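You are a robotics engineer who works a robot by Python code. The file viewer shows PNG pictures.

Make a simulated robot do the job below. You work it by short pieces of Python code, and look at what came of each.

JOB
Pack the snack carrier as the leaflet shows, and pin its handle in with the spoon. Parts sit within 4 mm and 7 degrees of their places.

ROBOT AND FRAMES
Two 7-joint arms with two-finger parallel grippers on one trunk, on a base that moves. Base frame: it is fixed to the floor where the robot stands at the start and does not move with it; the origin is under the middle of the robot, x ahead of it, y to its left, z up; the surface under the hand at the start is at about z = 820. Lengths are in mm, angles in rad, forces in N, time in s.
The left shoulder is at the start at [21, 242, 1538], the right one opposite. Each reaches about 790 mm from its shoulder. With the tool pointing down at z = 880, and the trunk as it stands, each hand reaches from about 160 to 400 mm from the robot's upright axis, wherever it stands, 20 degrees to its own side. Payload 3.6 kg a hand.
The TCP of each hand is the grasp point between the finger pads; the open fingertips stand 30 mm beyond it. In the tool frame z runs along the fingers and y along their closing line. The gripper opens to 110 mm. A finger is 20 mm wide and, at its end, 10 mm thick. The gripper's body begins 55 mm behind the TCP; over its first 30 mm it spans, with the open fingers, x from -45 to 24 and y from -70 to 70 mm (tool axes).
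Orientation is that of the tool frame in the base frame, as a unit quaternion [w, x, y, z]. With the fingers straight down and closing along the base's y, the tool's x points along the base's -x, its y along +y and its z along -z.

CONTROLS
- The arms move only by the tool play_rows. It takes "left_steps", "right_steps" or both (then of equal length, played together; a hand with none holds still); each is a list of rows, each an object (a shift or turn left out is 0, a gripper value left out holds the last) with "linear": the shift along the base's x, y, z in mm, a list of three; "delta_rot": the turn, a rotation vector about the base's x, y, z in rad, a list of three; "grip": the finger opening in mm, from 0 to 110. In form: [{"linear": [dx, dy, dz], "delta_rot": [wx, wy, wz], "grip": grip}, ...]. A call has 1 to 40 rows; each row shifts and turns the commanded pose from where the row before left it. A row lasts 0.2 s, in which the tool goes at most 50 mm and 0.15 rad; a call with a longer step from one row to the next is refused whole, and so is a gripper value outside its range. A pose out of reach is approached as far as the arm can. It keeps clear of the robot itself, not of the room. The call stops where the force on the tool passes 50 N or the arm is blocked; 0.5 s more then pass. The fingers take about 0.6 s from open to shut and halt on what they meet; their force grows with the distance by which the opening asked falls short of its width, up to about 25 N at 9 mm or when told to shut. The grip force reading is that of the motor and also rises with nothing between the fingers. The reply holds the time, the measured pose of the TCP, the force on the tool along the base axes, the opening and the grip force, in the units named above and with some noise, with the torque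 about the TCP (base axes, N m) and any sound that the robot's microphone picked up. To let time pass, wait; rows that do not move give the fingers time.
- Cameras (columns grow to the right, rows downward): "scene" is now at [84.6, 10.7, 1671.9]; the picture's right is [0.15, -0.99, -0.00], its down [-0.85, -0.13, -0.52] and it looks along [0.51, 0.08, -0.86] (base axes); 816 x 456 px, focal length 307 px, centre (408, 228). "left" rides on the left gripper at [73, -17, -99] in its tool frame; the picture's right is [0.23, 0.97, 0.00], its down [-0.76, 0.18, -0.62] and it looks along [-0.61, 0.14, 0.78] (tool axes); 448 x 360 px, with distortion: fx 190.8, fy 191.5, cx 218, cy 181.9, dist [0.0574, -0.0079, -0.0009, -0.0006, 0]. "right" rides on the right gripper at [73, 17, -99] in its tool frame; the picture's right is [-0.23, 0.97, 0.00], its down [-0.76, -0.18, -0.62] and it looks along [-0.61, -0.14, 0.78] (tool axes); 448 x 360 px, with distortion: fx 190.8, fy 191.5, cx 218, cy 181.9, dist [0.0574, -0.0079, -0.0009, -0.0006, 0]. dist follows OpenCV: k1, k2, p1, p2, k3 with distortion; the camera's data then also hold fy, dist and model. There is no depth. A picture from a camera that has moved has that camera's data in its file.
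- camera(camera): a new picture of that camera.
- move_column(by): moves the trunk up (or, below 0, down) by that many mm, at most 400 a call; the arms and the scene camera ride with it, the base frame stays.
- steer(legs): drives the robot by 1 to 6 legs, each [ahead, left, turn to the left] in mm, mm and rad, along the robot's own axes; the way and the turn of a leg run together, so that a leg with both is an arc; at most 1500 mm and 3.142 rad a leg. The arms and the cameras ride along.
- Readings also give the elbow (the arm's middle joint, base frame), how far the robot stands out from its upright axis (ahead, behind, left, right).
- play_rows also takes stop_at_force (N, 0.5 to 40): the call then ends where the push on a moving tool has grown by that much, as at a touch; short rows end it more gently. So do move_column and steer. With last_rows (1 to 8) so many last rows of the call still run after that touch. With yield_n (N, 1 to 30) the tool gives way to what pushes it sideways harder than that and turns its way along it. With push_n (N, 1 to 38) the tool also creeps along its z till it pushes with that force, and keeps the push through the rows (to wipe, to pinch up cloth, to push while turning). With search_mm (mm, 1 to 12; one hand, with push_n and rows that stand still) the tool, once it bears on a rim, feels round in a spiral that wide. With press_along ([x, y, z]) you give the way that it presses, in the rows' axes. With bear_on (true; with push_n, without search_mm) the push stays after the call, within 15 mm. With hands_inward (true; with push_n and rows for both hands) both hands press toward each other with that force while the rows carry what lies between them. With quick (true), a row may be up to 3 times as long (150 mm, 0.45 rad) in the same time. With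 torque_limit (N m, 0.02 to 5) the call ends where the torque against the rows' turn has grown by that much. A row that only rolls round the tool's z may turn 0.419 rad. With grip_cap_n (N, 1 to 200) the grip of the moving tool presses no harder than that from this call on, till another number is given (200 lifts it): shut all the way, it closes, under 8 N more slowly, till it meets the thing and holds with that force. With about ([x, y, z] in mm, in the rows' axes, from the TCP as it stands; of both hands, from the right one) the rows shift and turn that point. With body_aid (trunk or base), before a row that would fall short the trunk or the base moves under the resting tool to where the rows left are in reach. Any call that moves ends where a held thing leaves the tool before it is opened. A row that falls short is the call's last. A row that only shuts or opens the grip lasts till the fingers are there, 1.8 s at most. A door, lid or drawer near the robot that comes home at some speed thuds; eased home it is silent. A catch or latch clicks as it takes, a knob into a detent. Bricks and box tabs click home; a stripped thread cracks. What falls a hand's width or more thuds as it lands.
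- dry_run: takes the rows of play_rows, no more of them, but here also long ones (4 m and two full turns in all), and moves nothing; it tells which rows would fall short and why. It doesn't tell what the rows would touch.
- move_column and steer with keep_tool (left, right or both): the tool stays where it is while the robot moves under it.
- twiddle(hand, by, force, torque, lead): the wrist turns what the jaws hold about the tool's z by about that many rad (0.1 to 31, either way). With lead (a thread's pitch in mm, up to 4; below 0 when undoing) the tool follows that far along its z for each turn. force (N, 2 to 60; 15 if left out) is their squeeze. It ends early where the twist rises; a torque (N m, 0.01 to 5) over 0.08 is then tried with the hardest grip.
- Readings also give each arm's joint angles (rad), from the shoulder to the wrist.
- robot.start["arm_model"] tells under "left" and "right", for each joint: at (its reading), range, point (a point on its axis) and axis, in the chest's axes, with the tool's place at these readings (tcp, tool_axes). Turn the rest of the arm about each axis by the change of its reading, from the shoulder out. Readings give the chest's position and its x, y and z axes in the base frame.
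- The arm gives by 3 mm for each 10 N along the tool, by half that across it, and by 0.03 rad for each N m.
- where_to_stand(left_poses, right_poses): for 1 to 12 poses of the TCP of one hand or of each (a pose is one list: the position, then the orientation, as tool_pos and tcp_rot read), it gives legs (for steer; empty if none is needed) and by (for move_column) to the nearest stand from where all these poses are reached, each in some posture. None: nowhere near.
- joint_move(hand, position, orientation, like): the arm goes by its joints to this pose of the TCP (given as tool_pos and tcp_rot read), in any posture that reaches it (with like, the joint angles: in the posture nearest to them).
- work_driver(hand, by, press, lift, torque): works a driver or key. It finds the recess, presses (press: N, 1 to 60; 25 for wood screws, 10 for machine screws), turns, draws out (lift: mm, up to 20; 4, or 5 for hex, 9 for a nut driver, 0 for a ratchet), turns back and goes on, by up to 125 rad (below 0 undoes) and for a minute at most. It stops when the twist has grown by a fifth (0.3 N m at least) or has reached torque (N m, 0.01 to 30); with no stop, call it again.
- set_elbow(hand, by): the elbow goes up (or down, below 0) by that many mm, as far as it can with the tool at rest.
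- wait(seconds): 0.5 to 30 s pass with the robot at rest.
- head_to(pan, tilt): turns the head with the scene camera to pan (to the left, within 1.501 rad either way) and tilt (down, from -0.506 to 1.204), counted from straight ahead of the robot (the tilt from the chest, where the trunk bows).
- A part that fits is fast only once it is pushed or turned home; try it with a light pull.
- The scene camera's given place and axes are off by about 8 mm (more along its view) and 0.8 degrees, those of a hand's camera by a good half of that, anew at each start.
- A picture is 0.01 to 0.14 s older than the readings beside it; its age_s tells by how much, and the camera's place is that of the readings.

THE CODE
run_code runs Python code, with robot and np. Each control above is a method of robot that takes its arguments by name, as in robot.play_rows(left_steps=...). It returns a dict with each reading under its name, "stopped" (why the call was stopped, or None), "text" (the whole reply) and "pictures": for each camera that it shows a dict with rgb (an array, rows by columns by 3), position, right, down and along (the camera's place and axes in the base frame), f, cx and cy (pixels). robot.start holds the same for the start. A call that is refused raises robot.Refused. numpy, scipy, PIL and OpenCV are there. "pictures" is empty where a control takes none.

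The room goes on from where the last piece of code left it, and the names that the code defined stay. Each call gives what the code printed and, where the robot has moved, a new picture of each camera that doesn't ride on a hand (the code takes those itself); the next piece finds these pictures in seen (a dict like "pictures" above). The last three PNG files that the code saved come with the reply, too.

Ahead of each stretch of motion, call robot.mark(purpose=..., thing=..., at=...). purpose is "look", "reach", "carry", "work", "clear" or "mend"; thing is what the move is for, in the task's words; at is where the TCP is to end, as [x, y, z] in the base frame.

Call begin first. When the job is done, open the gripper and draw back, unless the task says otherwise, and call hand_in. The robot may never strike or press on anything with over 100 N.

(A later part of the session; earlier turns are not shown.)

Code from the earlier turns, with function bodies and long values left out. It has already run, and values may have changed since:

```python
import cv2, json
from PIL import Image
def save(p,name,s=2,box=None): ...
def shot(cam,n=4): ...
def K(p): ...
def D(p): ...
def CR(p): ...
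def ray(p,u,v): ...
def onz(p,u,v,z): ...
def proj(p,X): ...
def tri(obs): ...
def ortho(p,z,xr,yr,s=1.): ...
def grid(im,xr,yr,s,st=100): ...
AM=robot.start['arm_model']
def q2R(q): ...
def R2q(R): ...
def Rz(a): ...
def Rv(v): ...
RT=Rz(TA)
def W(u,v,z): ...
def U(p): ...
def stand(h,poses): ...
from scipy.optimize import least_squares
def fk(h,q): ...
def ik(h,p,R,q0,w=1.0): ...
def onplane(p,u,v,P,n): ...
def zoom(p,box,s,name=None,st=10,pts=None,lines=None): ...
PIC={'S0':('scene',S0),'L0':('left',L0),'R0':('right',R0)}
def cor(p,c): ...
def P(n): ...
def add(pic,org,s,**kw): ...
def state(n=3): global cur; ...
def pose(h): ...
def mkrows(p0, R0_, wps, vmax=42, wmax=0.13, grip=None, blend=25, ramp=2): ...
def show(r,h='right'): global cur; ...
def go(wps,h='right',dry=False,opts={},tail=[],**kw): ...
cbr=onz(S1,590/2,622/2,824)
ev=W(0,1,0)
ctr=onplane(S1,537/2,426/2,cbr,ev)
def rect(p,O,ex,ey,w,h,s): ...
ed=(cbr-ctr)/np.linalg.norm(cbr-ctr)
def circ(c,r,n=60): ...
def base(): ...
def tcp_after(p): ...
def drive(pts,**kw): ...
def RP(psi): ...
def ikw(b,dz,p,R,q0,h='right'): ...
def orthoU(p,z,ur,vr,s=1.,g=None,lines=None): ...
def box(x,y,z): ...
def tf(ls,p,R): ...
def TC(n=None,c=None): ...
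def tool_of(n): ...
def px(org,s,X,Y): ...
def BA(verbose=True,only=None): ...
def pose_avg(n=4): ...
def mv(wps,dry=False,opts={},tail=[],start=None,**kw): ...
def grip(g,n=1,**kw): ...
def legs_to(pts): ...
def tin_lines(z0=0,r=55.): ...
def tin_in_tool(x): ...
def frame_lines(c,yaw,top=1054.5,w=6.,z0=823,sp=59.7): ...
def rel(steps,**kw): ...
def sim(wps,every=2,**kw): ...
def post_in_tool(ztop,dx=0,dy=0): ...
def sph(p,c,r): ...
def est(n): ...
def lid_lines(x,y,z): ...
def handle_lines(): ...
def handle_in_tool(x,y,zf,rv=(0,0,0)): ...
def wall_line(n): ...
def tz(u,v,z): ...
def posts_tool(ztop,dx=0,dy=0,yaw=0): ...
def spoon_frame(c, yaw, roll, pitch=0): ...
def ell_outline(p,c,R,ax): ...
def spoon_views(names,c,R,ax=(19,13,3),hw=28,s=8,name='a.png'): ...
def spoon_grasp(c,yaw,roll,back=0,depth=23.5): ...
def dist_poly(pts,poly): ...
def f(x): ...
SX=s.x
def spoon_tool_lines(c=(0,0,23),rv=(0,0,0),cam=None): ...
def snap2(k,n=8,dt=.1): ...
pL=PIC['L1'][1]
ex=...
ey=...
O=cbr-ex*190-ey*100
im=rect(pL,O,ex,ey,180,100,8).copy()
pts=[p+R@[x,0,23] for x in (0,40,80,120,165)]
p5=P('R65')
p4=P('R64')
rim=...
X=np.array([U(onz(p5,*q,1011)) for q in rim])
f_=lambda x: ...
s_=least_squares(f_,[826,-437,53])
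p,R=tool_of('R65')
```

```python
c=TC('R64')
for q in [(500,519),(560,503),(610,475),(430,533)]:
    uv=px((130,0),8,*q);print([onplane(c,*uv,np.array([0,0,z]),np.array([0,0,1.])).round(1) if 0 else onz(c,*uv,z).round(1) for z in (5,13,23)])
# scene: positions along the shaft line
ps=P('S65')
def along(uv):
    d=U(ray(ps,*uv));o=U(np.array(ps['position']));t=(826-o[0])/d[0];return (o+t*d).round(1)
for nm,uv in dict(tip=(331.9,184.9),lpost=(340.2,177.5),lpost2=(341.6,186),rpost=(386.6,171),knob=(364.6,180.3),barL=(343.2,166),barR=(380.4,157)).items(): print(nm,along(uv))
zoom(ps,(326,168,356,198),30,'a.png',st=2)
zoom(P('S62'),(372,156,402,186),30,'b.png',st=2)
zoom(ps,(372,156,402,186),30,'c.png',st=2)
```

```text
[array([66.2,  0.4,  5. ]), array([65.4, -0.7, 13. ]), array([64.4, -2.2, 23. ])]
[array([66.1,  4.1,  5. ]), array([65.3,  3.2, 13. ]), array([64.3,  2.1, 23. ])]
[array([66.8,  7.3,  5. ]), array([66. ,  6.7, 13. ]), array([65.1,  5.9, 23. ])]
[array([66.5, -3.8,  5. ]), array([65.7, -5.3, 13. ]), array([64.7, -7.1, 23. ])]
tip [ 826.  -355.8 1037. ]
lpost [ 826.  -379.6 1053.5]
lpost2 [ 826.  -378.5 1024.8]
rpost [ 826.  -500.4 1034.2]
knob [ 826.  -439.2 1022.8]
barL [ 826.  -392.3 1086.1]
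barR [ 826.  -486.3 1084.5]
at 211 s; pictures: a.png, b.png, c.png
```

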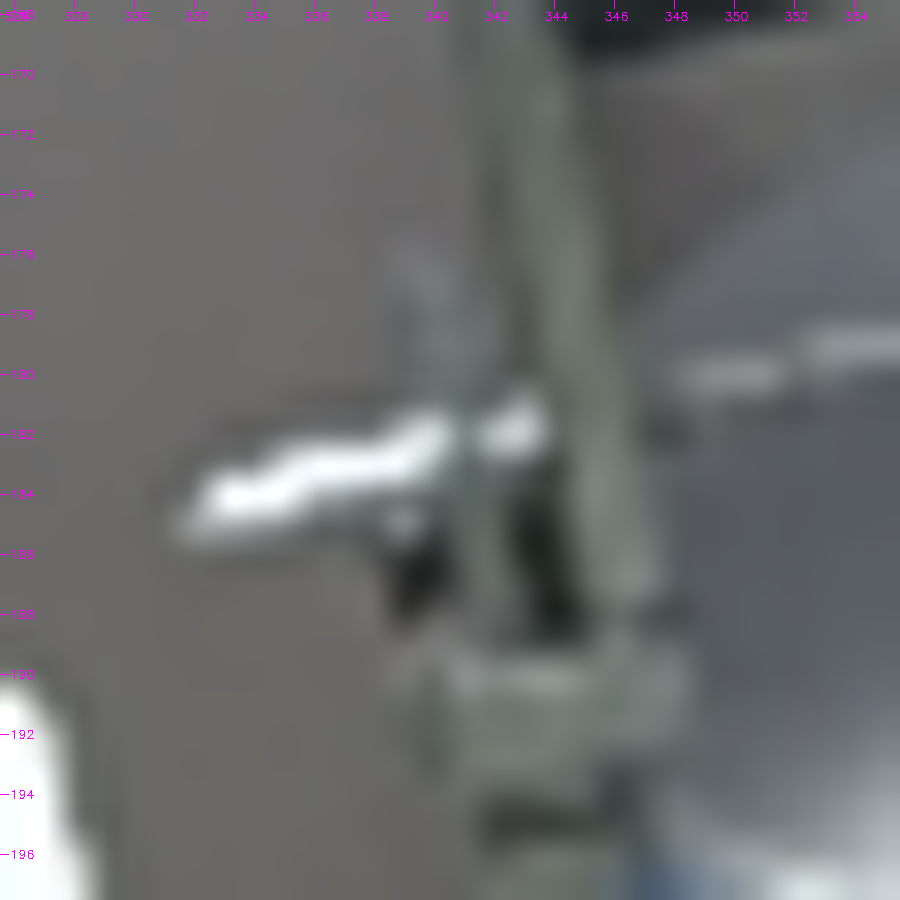

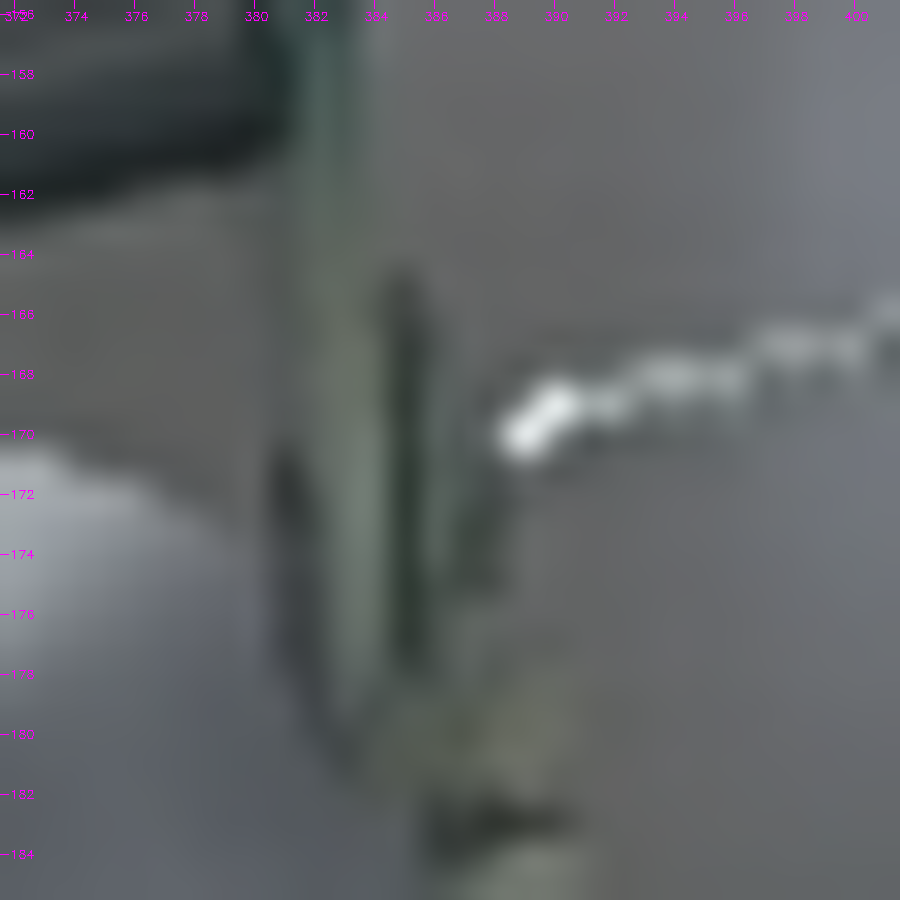

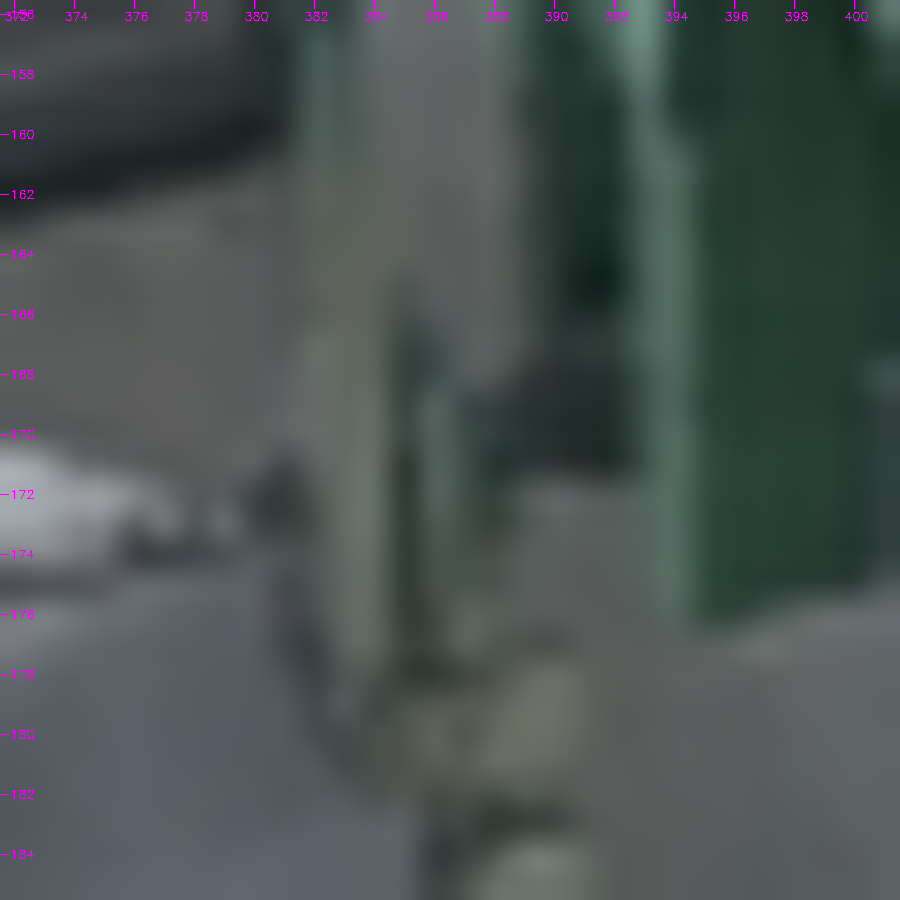

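```python
robot.mark(purpose='work',thing='spoon',at=W(824.5,-526,1060.5).tolist())
r=rel([(-0.02,-1.4,-0.6),(-0.02,-1.4,-0.7),(0,0,0),(0,0,0)],stop_at_force=3)
snap2(66)
p,R=tool_of('R66')
zoom(P('S66'),(326,168,356,198),30,'a.png',st=2)
zoom(TC('R66'),(120,0,320,200),5,'b.png',st=20,pts=np.array([[x,0,23] for x in range(0,95,10)]))
```

```text
stop stopped in row 4 (right hand): the force on the tool changed by as much as was asked; the commanded pose now lies on the row's line, as far along as the tool got t 212.5 | tcp(uv) [ 823.8 -524.9 1061. ] rot [ 0.01   0.006 -1.588] F [ 0.6  0.1 -0.3] M [-0.01 -0.03 -0.03] w 21.4 25.0 
 q [0.606, 0.442, 0.553, 1.063, 2.365, 2.225, -2.44] elbow [ 528. -495. 1223.]
  > left_mean force: [0.0, -0.32, -0.32]
  > right_mean force: [-0.37, 0.51, 2.92]
  > right joints allow a turn about the tool's z of: [5.585, -0.873]
  > stopped in row 4 (right hand): the force on the tool changed by as much as was asked; the commanded pose now lies on the row's line, as far along as the tool got
right sd [0. 0. 0.]
scene sd [0. 0. 0.]
tcp [ 823.44  -525.984 1060.983] xaxis [0.018 1.    0.008] zaxis [ 0.001  0.008 -1.   ] tip [ 826.49  -360.825 1039.37 ]
at 212 s; pictures: scene, a.png, b.png
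```

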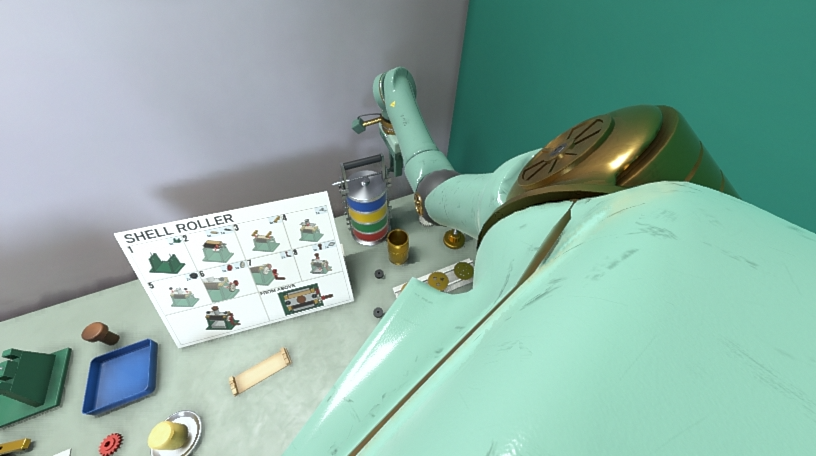

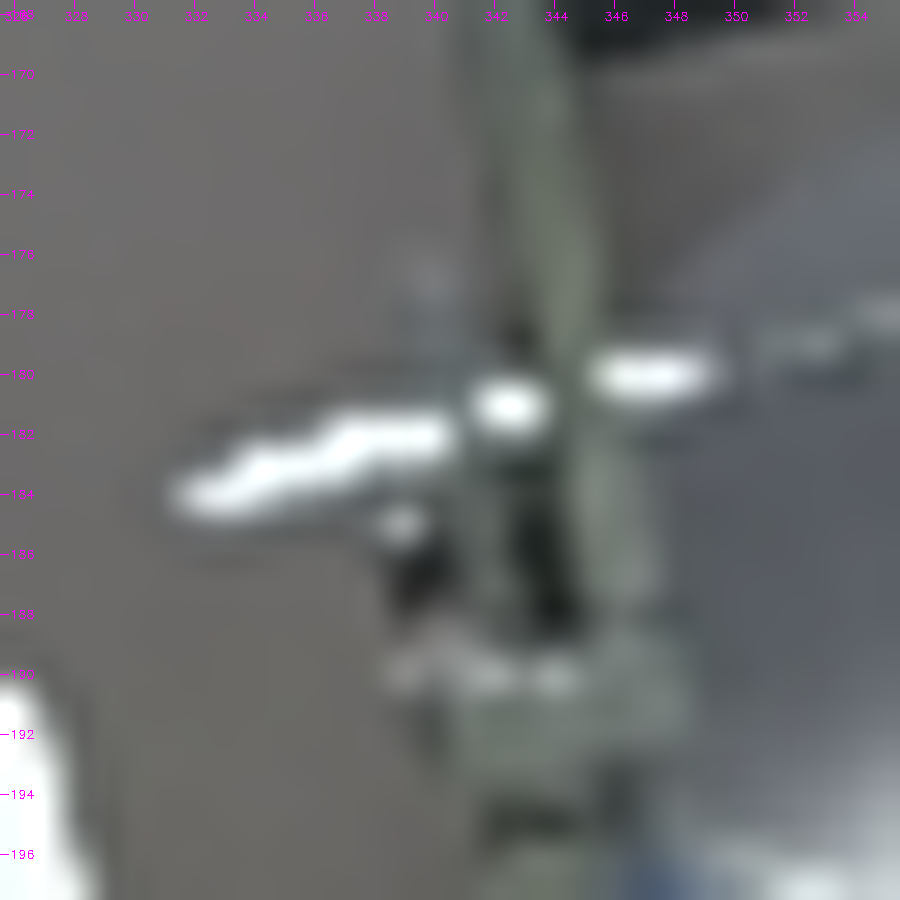

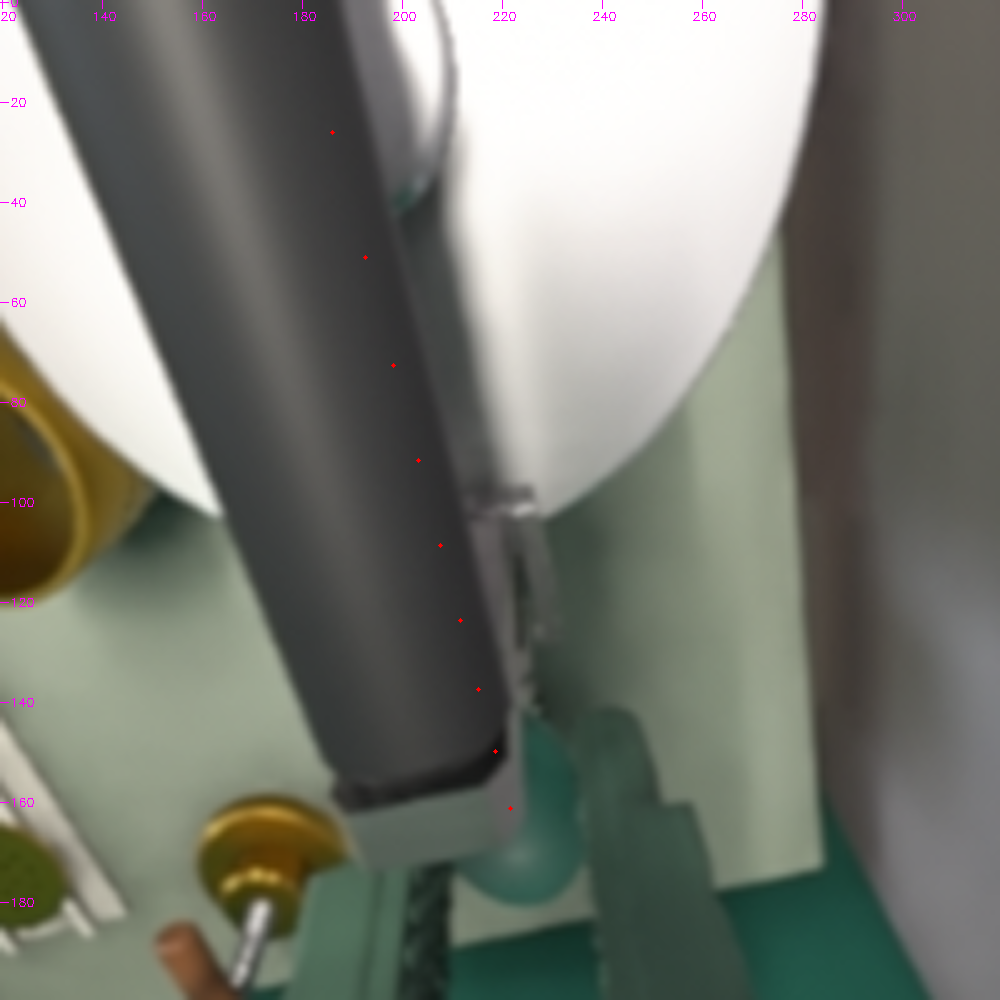

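```python
def lidfit(n,z=1011):
    p5=P(n);im=p5['rgb'].astype(float)
    ang=np.r_[np.radians(np.arange(-55,-5,5)),np.radians(np.arange(-145,-115,5))]
    out=[]
    for a in ang:
        rr=np.arange(48,61,.1);X=np.array([W(825.2+r_*np.cos(a),-439.3+r_*np.sin(a),z) for r_ in rr]);uv=proj(p5,X).astype(np.float32)
        if uv[:,1].min()<1: continue
        g=cv2.remap(im[...,2].astype(np.float32),uv[None,:,0],uv[None,:,1],cv2.INTER_CUBIC)[0]
        d=-np.gradient(cv2.GaussianBlur(g[None],(0,0),4)[0]);i=d.argmax()
        out.append((U(X[i]),d[i]))
    X=np.array([o[0] for o in out]);f_=lambda x:np.hypot(X[:,0]-x[0],X[:,1]-x[1])-54.5
    s_=least_squares(f_,[826,-437],loss='soft_l1',f_scale=.3);p,R=tool_of(n);b=U(p+R@[0,0,23])
    print(n,'lid',s_.x.round(2),f_(s_.x).round(1),'bowl',b.round(1),'dist',(s_.x[1]-b[1]).round(2))
lidfit('R65');lidfit('R66')
```

```text
R65 lid [ 824.74 -439.21] [ 0.1 -0.2 -0.2 -0.3 -0.2  0.3  0.2  0.3  0.3  0.1  0.2  0.3  0.2  5.3 -6.2 -2.5] bowl [ 822.8 -523.2 1038.2] dist 84.0
R66 lid [ 824.92 -440.56] [-0.1 -0.3 -0.2 -0.2 -0.1  0.3  0.2  0.2  0.3  0.1  0.1  0.1  0.1  1.6 -3.5] bowl [ 823.5 -525.8 1038. ] dist 85.23
at 212 s; pictures: none, as the robot has not moved
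```

```python
r=rel([(-0.02,-1.6,0),(0,0,0),(0,0,0)])
snap2(67);lidfit('R67')
zoom(P('S67'),(326,168,356,198),30,'a.png',st=2)
```

```text
stop None t 213.1 | tcp(uv) [ 823.1 -528.5 1061.9] rot [ 0.01   0.008 -1.588] F [-0.2 -0.4  0.1] M [ 0.01 -0.    0.01] w 21.4 24.7 
 q [0.602, 0.445, 0.557, 1.065, 2.367, 2.227, -2.443] elbow [ 531. -497. 1223.]
  > left_mean force: [-0.11, -0.69, 0.14]
  > right_mean force: [0.11, 0.03, -0.58]
  > right joints allow a turn about the tool's z of: [5.585, -0.698]
right sd [0. 0. 0.]
scene sd [0. 0. 0.]
tcp [ 823.245 -528.087 1061.785] xaxis [0.018 1.    0.009] zaxis [-0.001  0.009 -1.   ] tip [ 826.243 -362.919 1040.228]
R67 lid [ 824.91 -440.82] [ 0.  -0.3 -0.3 -0.2 -0.   0.3  0.2  0.3  0.3  0.3  0.4  0.4  0.3 -3.4 -4.9] bowl [ 823.2 -527.9 1038.8] dist 87.07
at 213 s; pictures: scene, a.png
```

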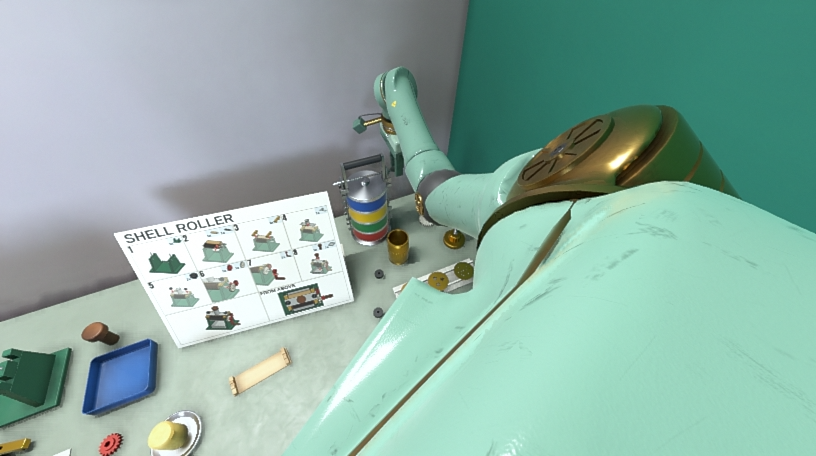

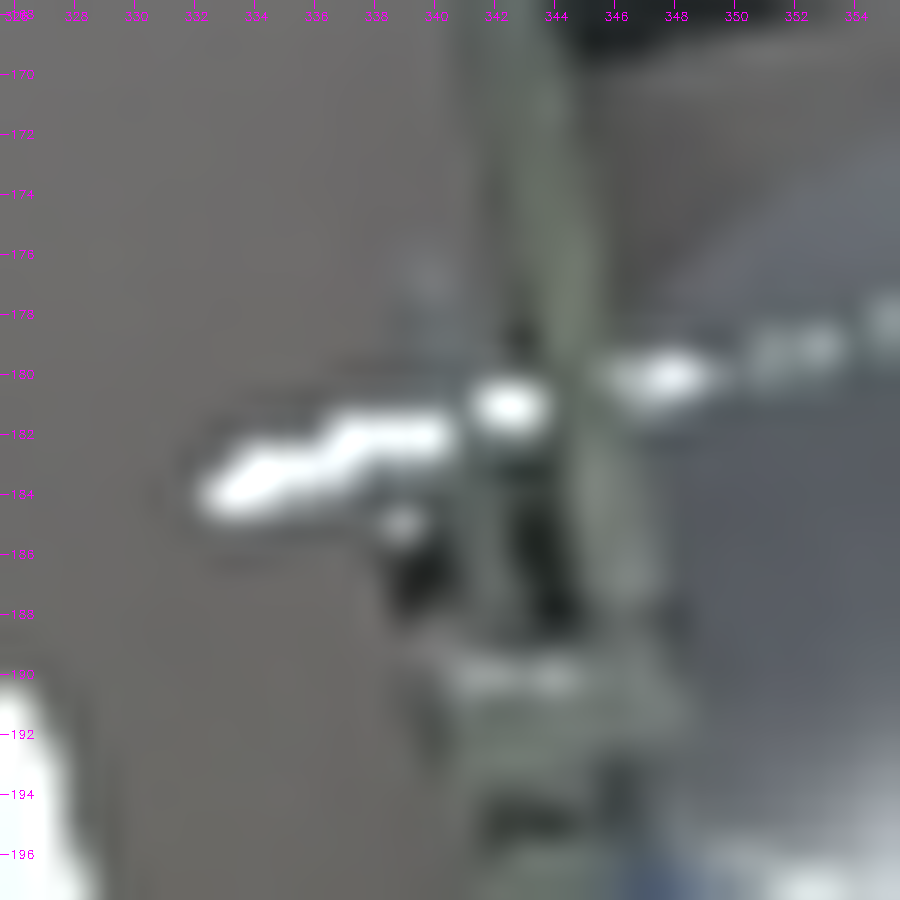

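```python
robot.mark(purpose='clear',thing='spoon',at=W(822,-562,1100).tolist())
r=rel([(0,0,0,None,25),(0,0,0,None,29),(0,0,0,None,36),(0,0,0,None,46),(0,-2,3),(0,-6,8),(-0.5,-9,10),(-0.5,-9,10),(0,-6,6),(0,-2,2)])
snap2(68)
zoom(P('S68'),(320,140,420,200),10,'a.png')
zoom(P('R68'),(130,20,290,180),6,'b.png',st=20)
```

```text
stop None t 216.2 | tcp(uv) [ 821.5 -562.5 1101.4] rot [ 0.01   0.008 -1.587] F [ 0.2 -0.2 -0.2] M [0.01 0.02 0.01] w 46.3 0.0 
 q [0.576, 0.553, 0.524, 1.129, 2.365, 2.402, -2.564] elbow [ 533. -529. 1233.]
  > right joints allow a turn about the tool's z of: [5.76, -0.698]
right sd [0. 0. 0.]
scene sd [0. 0. 0.]
tcp [ 822.523 -562.564 1100.502] xaxis [0.017 1.    0.007] zaxis [ 0.001  0.007 -1.   ] tip [ 825.294 -397.439 1078.592]
at 216 s; pictures: scene, a.png, b.png
```

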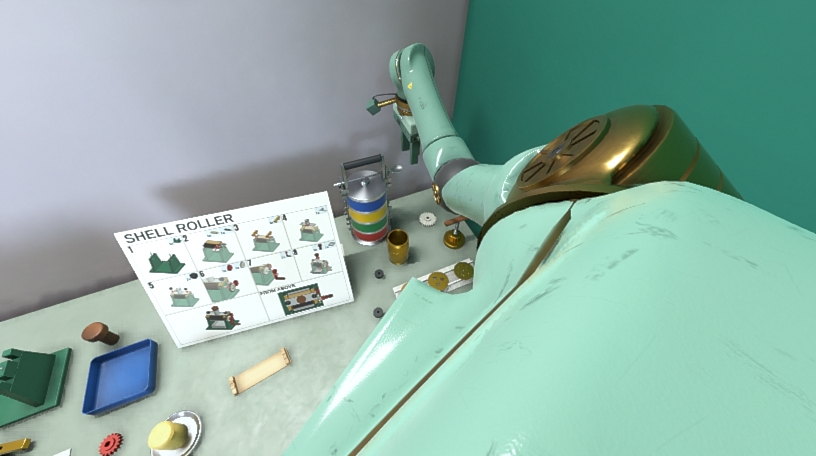

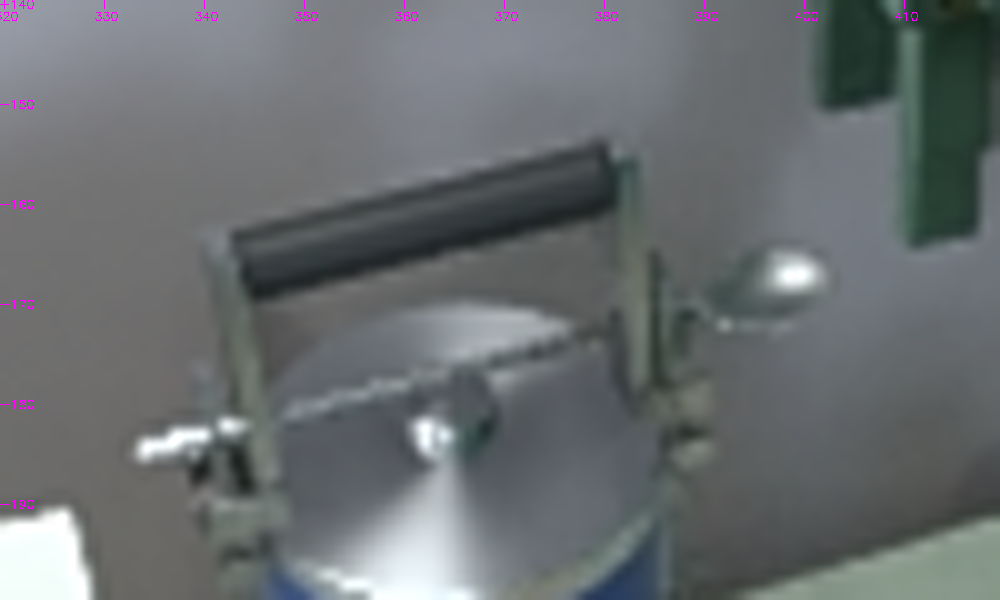

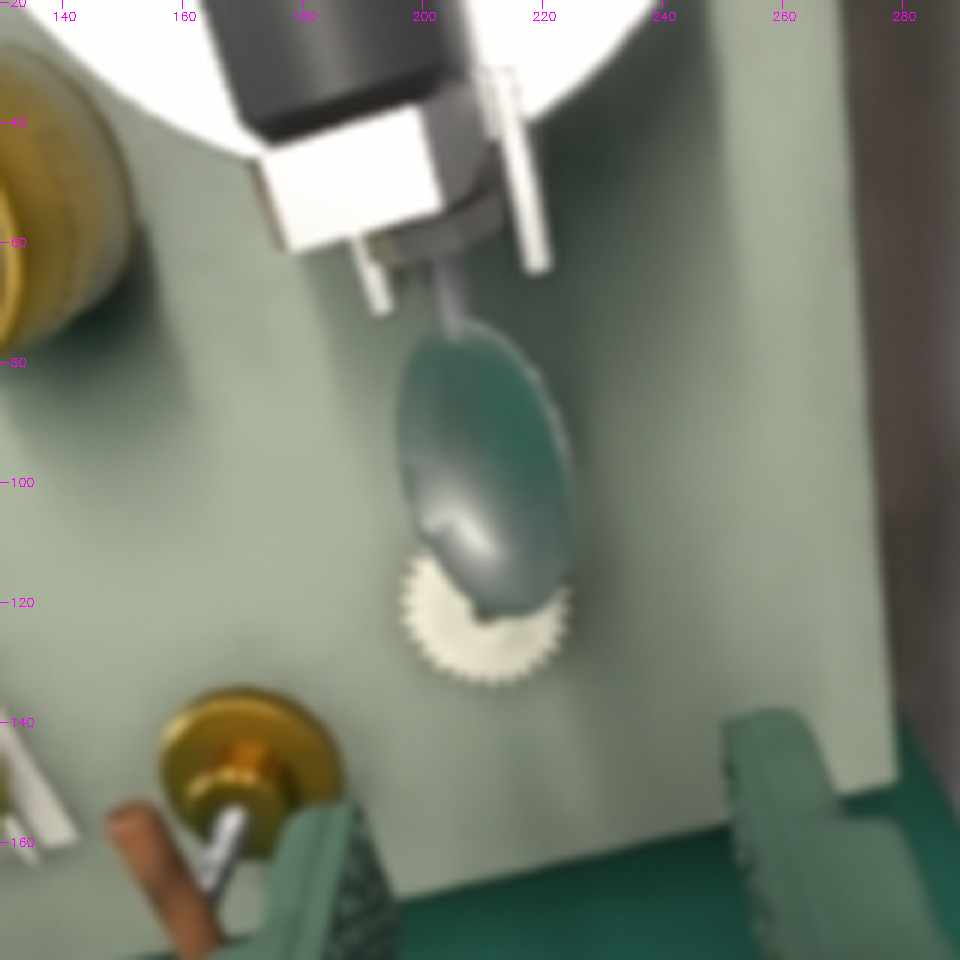

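```python
pr=P('R68');ps=P('S68')
edge=[px((130,20),6,*q) for q in [(455,319),(490,326),(520,352),(545,392),(565,445),(577,510),(574,570),(555,605),(515,617),(470,596),(432,550),(405,490),(396,420),(403,365),(422,332)]]
Xe=np.array([U(onz(pr,*q,1037)) for q in edge])
def fe(x): 
    d=Xe[:,:2]-x[:2];return (np.hypot(d[:,0]/x[2],d[:,1]/x[3])-1)*14
s_=least_squares(fe,[823,-527,12,19]);print(s_.x,fe(s_.x).round(1))
print('post outer',U(onz(pr,*px((130,20),6,445,255),1049)),'neck',U(onz(pr,*px((130,20),6,447,265),1037)))
print('post ends',U(onz(pr,*px((130,20),6,372,255),1045)),U(onz(pr,*px((130,20),6,502,212),1040)))
c0=W(s_.x[0],s_.x[1],1037)
ims=[]
for roll in (None,-0.2,0,0.2):
    Rm=RT@Rz(np.pi/2-0.016)@Rv([roll or 0,0,0])
    ims.append(zoom(ps,(384,159,406,177),22,st=5,lines=None if roll is None else [ell_outline(ps,c0,Rm,(18.9,12,2))]))
Image.fromarray(np.vstack([np.hstack(ims[:2]),np.hstack(ims[2:])])).save('a.png')
```

```text
[ 822.621 -528.231   11.316   19.585] [-0.2 -0.1 -0.1 -0.3 -0.3  0.1  0.7  0.5 -0.4 -0.6 -0.3  0.3  0.3  0.3  0.2]
post outer [ 825.389 -501.286 1049.   ] neck [ 824.23  -503.449 1037.   ]
post ends [ 816.849 -499.632 1045.   ] [ 832.245 -499.825 1040.   ]
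at 216 s; pictures: a.png
```

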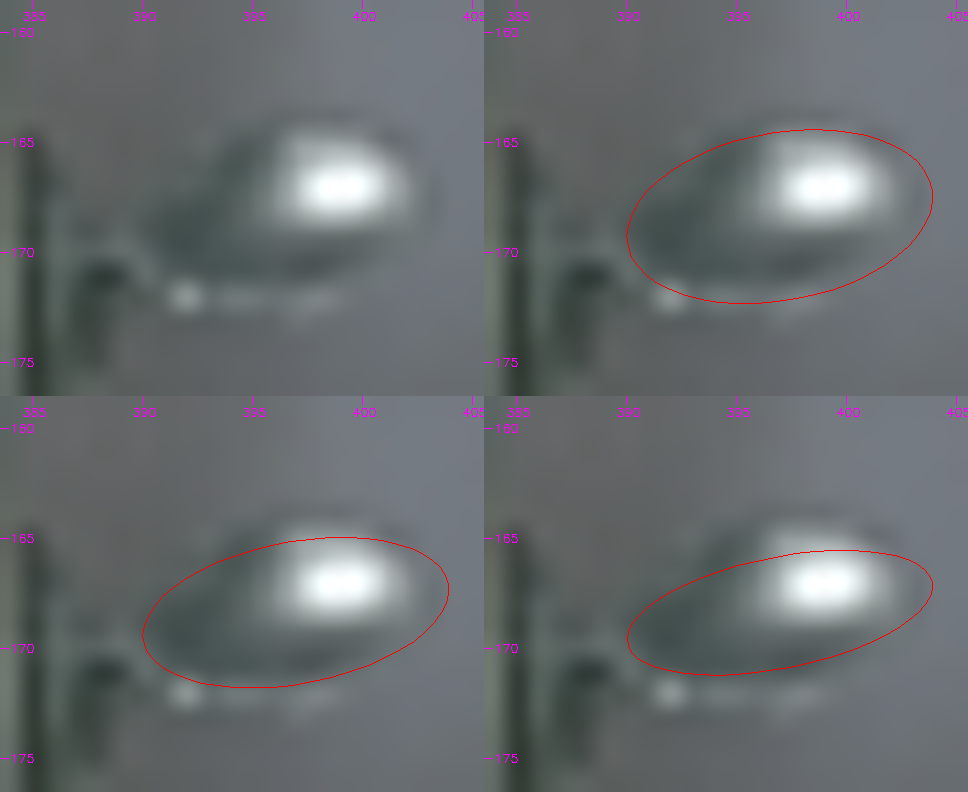

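```python
snap2(69)
pr=P('R69');ps=P('S69')
print(SX)
print(np.abs(PIC['R69'][1]['rgb'][60:130,185:235].astype(int)-PIC['R68'][1]['rgb'][60:130,185:235]).max())
zoom(pr,(185,58,235,128),14,'a.png',st=10)
E=np.array(edge)
for roll in (-0.5,-0.4,-0.26,-0.13,0,0.13,0.26):
    def fo(x):
        c,Rm=spoon_frame((x[0],x[1],x[2]),-0.016,roll)
        o=proj(pr,ell_outline(pr,c,Rm,(18.9,12,2)))
        return [cv2.pointPolygonTest(o.astype(np.float32),(float(a),float(b)),True) for a,b in E]
    s_=least_squares(fo,[823,-528,1038],diff_step=1e-4);print(roll,s_.x.round(1),np.std(s_.fun).round(2))
```

```text
right sd [0. 0. 0.]
scene sd [0. 0. 0.]
tcp [ 822.523 -562.564 1100.502] xaxis [0.017 1.    0.007] zaxis [ 0.001  0.007 -1.   ] tip [ 825.294 -397.439 1078.592]
[ 546.461 -161.57   839.16     0.175    0.257   18.855   12.01 ]
2
-0.5 [ 823.4 -525.7 1047.3] 0.63
-0.4 [ 823.1 -526.5 1044. ] 0.36
-0.26 [ 822.8 -527.3 1040.6] 0.4
-0.13 [ 822.6 -527.8 1038.3] 0.62
0 [ 822.5 -528.1 1037. ] 0.8
0.13 [ 822.6 -528.1 1036.8] 0.91
0.26 [ 822.7 -528.  1037.5] 0.96
at 216 s; pictures: a.png
```

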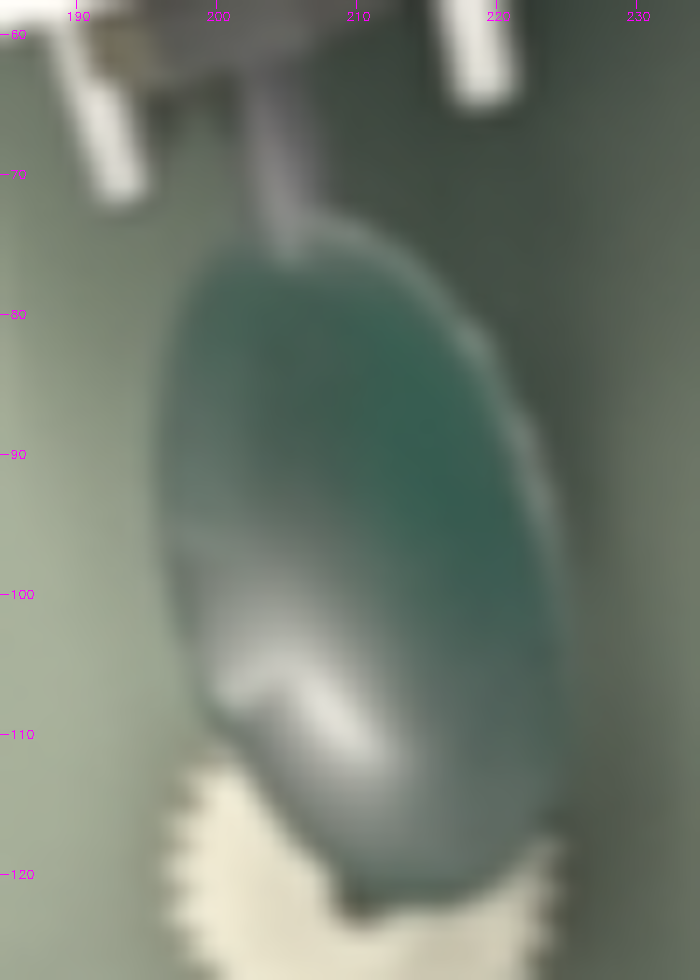

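```python
def enh(im):
    im=im.astype(float);lo,hi=np.percentile(im,1),np.percentile(im,93);return np.clip((im-lo)/(hi-lo)*255,0,255).astype(np.uint8)
ims=[]
for n in ('R60','R62','R64'):
    c=TC(n);c=dict(c);b=(196,128,246,188);im=c['rgb'].copy();im[b[1]:b[3],b[0]:b[2]]=enh(im[b[1]:b[3],b[0]:b[2]]);c['rgb']=im
    row=[zoom(c,b,8,st=20)]
    for roll in (0,-0.28):
        row.append(zoom(c,b,8,st=20,lines=spoon_tool_lines(rv=(roll,0,0))[:1]))
    ims.append(np.hstack(row))
Image.fromarray(np.vstack(ims)).save('a.png')
```

```text
at 216 s; pictures: a.png
```

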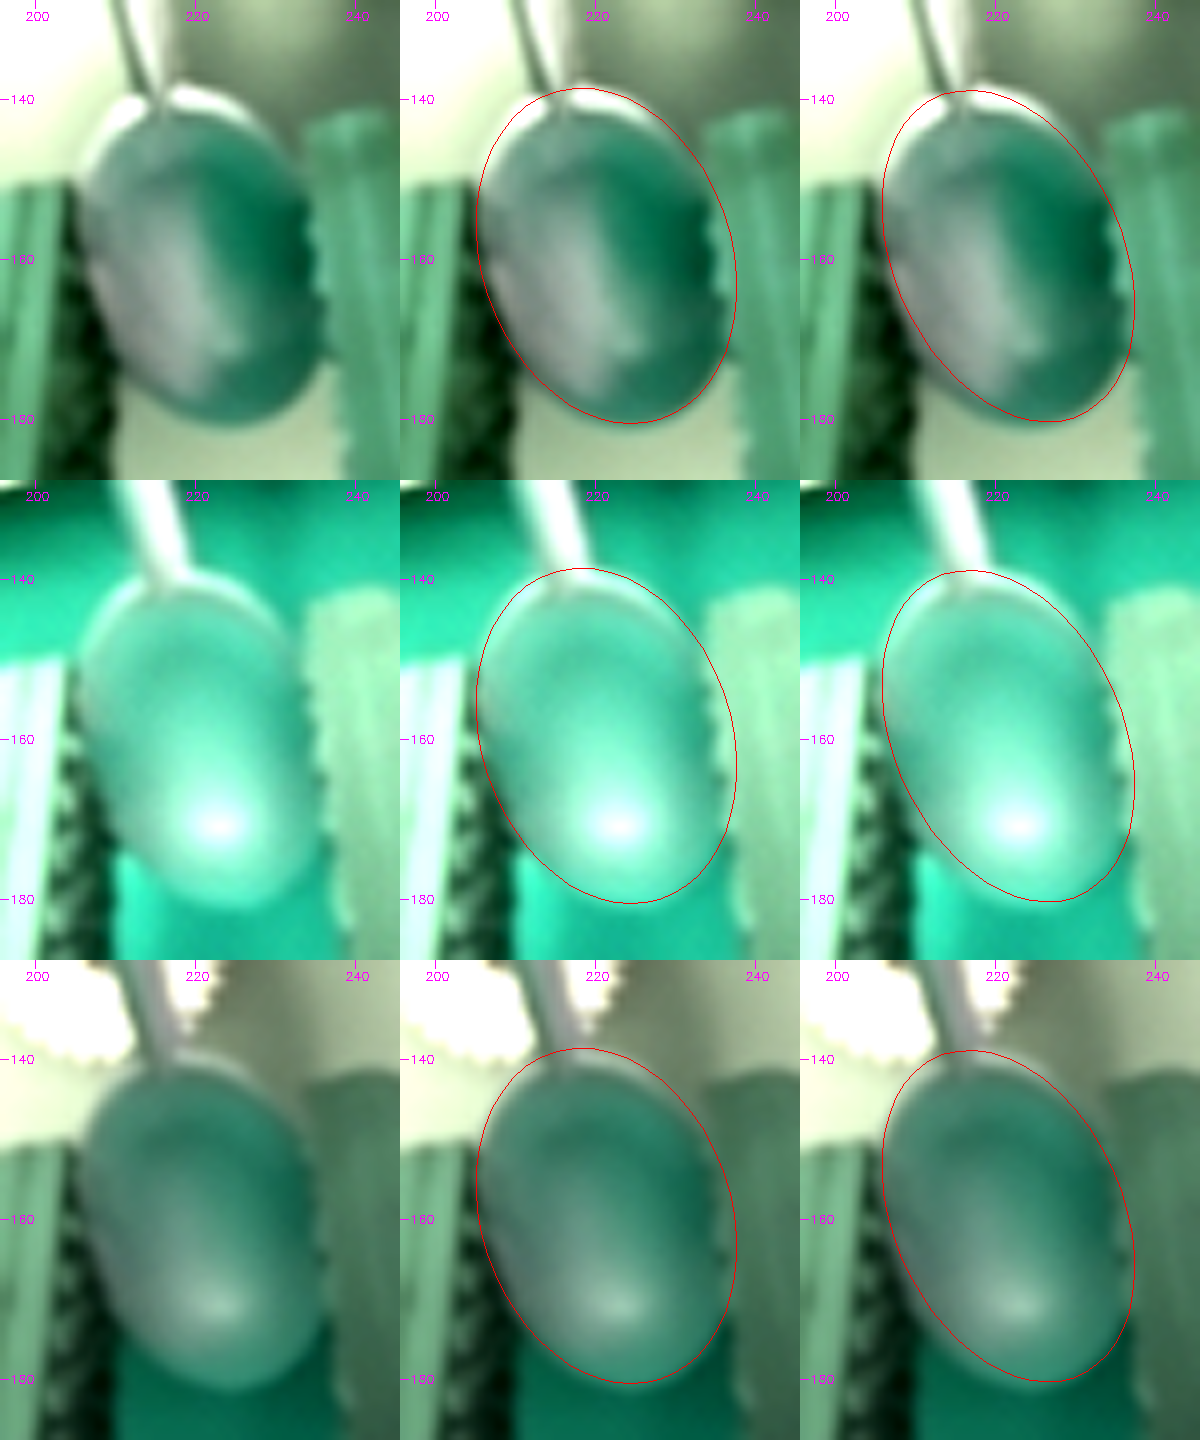

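```python
r=robot.wait(seconds=2);show(r)
snap2(70)
ims=[]
for n in ('R69','R70'):
    c=dict(P(n));b=(185,50,235,128);im=c['rgb'].copy();im[b[1]:b[3],b[0]:b[2]]=enh(im[b[1]:b[3],b[0]:b[2]]);c['rgb']=im
    ims.append(zoom(c,b,12,st=10))
Image.fromarray(np.hstack(ims)).save('a.png')
Image.fromarray(np.hstack([zoom(P(n),(384,159,406,177),22,st=5) for n in('S69','S70')])).save('b.png')
```

```text
stop None t 218.2 | tcp(uv) [ 821.6 -562.4 1101.3] rot [ 0.01   0.008 -1.587] F [-0.2  0.1  1.2] M [0.02 0.05 0.01] w 46.3 0.1 
 q [0.576, 0.553, 0.524, 1.129, 2.365, 2.402, -2.564] elbow [ 533. -529. 1233.]
  > left_mean force: [-0.18, -0.14, -0.15]
  > right_mean force: [-0.17, 0.05, -0.05]
right sd [0. 0. 0.]
scene sd [0. 0. 0.]
tcp [ 822.541 -562.472 1100.306] xaxis [0.017 1.    0.007] zaxis [ 0.001  0.007 -1.   ] tip [ 825.296 -397.348 1078.389]
at 218 s; pictures: scene, a.png, b.png
```

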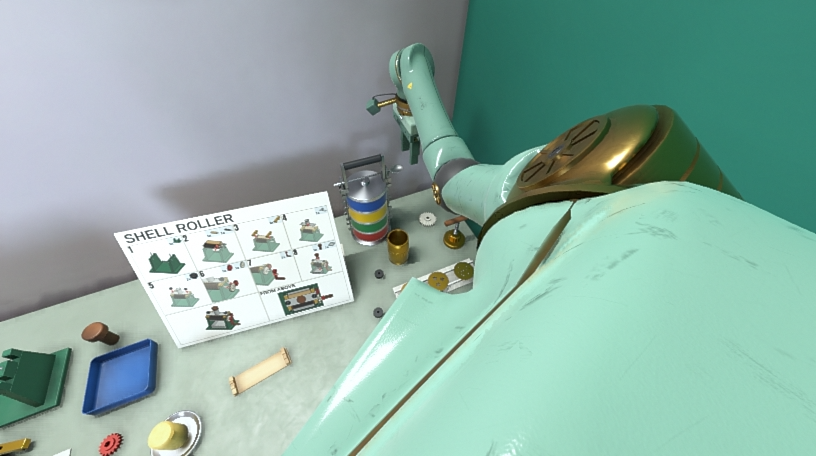

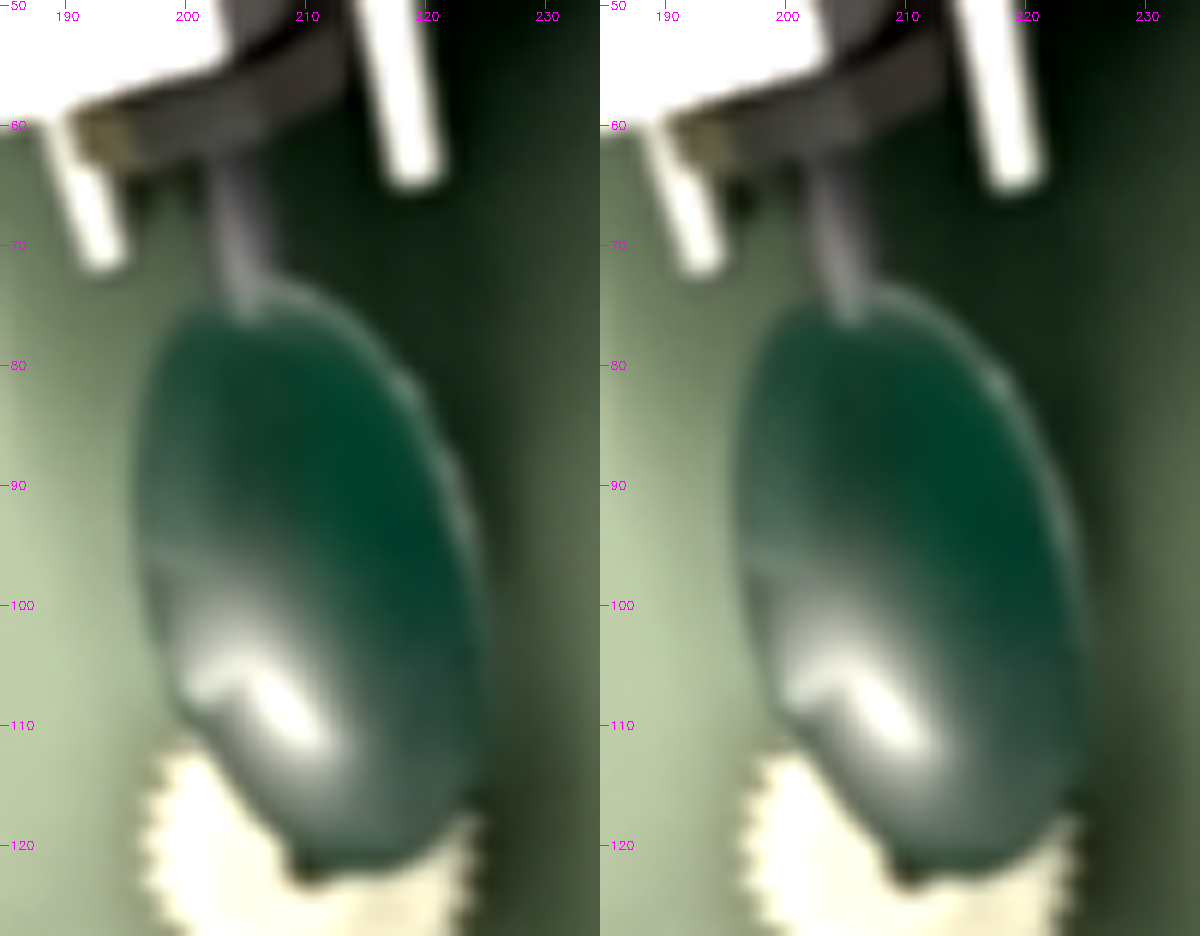

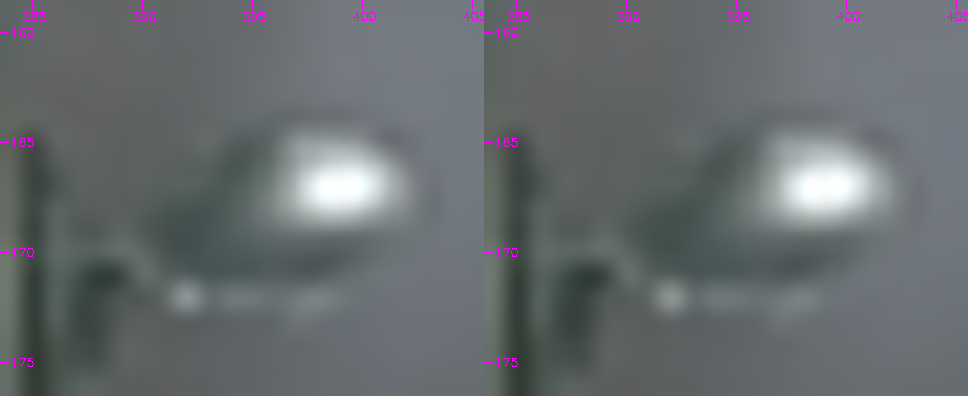

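```python
pr=P('R70');ps=P('S70')
E=np.array([px((185,50),12,a-600,b) for a,b in [(800,300),(770,333),(750,380),(737,440),(733,500),(737,570),(750,640),(778,708),(815,762),(850,807),(885,843),(950,878),(990,878),(1030,857),(1060,818),(1083,750),(1089,690),(1086,610),(1075,530),(1053,460),(1025,400),(985,345),(940,305),(895,284)]])
for z in (1037,1038.5,1040):
    def fo(x):
        c,Rm=spoon_frame((x[0],x[1],z),-0.016,x[2])
        return dist_poly(E,proj(pr,ell_outline(pr,c,Rm,(19,12,2))))-x[3]
    s_=least_squares(fo,[823,-528,-.2,0]);print(z,s_.x.round(3),np.std(s_.fun).round(2))
for nm,(a,b,z) in dict(shL=(808,200,1038.5),shR=(876,200,1038.5),postL=(668,135,1044),postL2=(690,172,1044),postR=(945,80,1044),topL=(735,172,1050),topR=(865,138,1050),forkL=(700,272,1020),forkR=(1018,190,1020)).items():
    print(nm,U(onz(pr,*px((185,50),12,a-600,b),z)).round(1))
```

```text
1037 [ 822.38  -527.982   -0.255    0.223] 0.28
1038.5 [ 822.537 -527.638   -0.238    0.011] 0.27
1040 [ 822.695 -527.289   -0.221   -0.204] 0.26
shL [ 822.4 -504.2 1038.5]
shR [ 826.4 -505.2 1038.5]
postL [ 816.1 -498.7 1044. ]
postL2 [ 816.7 -500.7 1044. ]
postR [ 832.3 -500.1 1044. ]
topL [ 820.  -500.7 1050. ]
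topR [ 827.5 -501.  1050. ]
forkL [ 812.  -508.4 1020. ]
forkR [ 834.4 -509.1 1020. ]
at 218 s; pictures: none, as the robot has not moved
```

```python
wps=[(W(800,-572,1140),None),(W(700,-575,1170),None)]
sim(wps,every=1,vmax=30)
r=mv(wps,dry=True,vmax=30)
```

```text
0 [ 817. -565. 1110.] [ 0.54  0.58  0.5   1.18  2.37  2.48 -2.59] 0.0 elbow [ 537. -542. 1228.]
1 [ 807. -568. 1126.] [ 0.49  0.63  0.46  1.27  2.38  2.6  -2.62] 0.0 elbow [ 531. -560. 1228.]
2 [ 785. -572. 1143.] [ 0.37  0.7   0.43  1.42  2.42  2.76 -2.64] 0.0 elbow [ 516. -591. 1228.]
3 [ 757. -573. 1153.] [ 0.23  0.76  0.44  1.57  2.49  2.86 -2.61] 0.0 elbow [ 496. -620. 1227.]
4 [ 729. -574. 1161.] [ 0.07  0.82  0.47  1.72  2.64  2.86 -2.49] 0.0 elbow [ 475. -650. 1233.]
5 [ 710. -575. 1167.] [-0.02  0.85  0.51  1.81  2.72  2.86 -2.42] 0.0 elbow [ 462. -666. 1237.]
6 [ 700. -575. 1170.] [-0.07  0.85  0.54  1.85  2.75  2.86 -2.39] 0.0 elbow [ 455. -673. 1239.]
7 every row is in reach
at 218 s; pictures: scene
```

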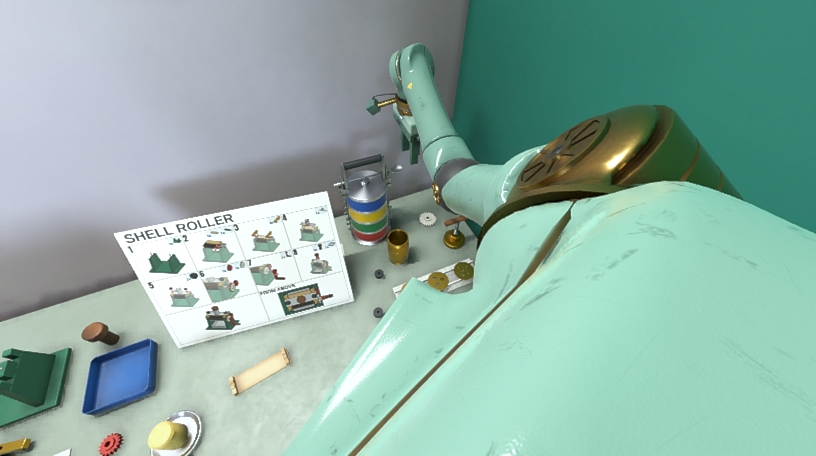

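```python
wps=[(W(800,-560,1200),None)]
sim(wps,every=1,vmax=30)
r=mv(wps,dry=True,vmax=30)
print(AM['right'] if isinstance(AM,dict) and 0 else '')
```

```text
0 [ 820. -562. 1110.] [ 0.56  0.58  0.5   1.17  2.36  2.47 -2.58] 0.0 elbow [ 540. -539. 1230.]
1 [ 816. -562. 1126.] [ 0.54  0.61  0.45  1.22  2.36  2.56 -2.61] 0.0 elbow [ 539. -550. 1233.]
2 [ 811. -561. 1151.] [ 0.51  0.69  0.38  1.29  2.38  2.7  -2.64] 0.0 elbow [ 539. -570. 1241.]
3 [ 805. -561. 1175.] [ 0.49  0.77  0.31  1.35  2.42  2.82 -2.65] 0.0 elbow [ 540. -591. 1254.]
4 [ 802. -560. 1192.] [ 0.48  0.84  0.26  1.38  2.5   2.86 -2.61] 0.0 elbow [ 540. -607. 1266.]
5 [ 800. -560. 1200.] [ 0.47  0.88  0.23  1.39  2.56  2.86 -2.57] 0.0 elbow [ 540. -615. 1273.]
6 every row is in reach
at 218 s; pictures: scene
```

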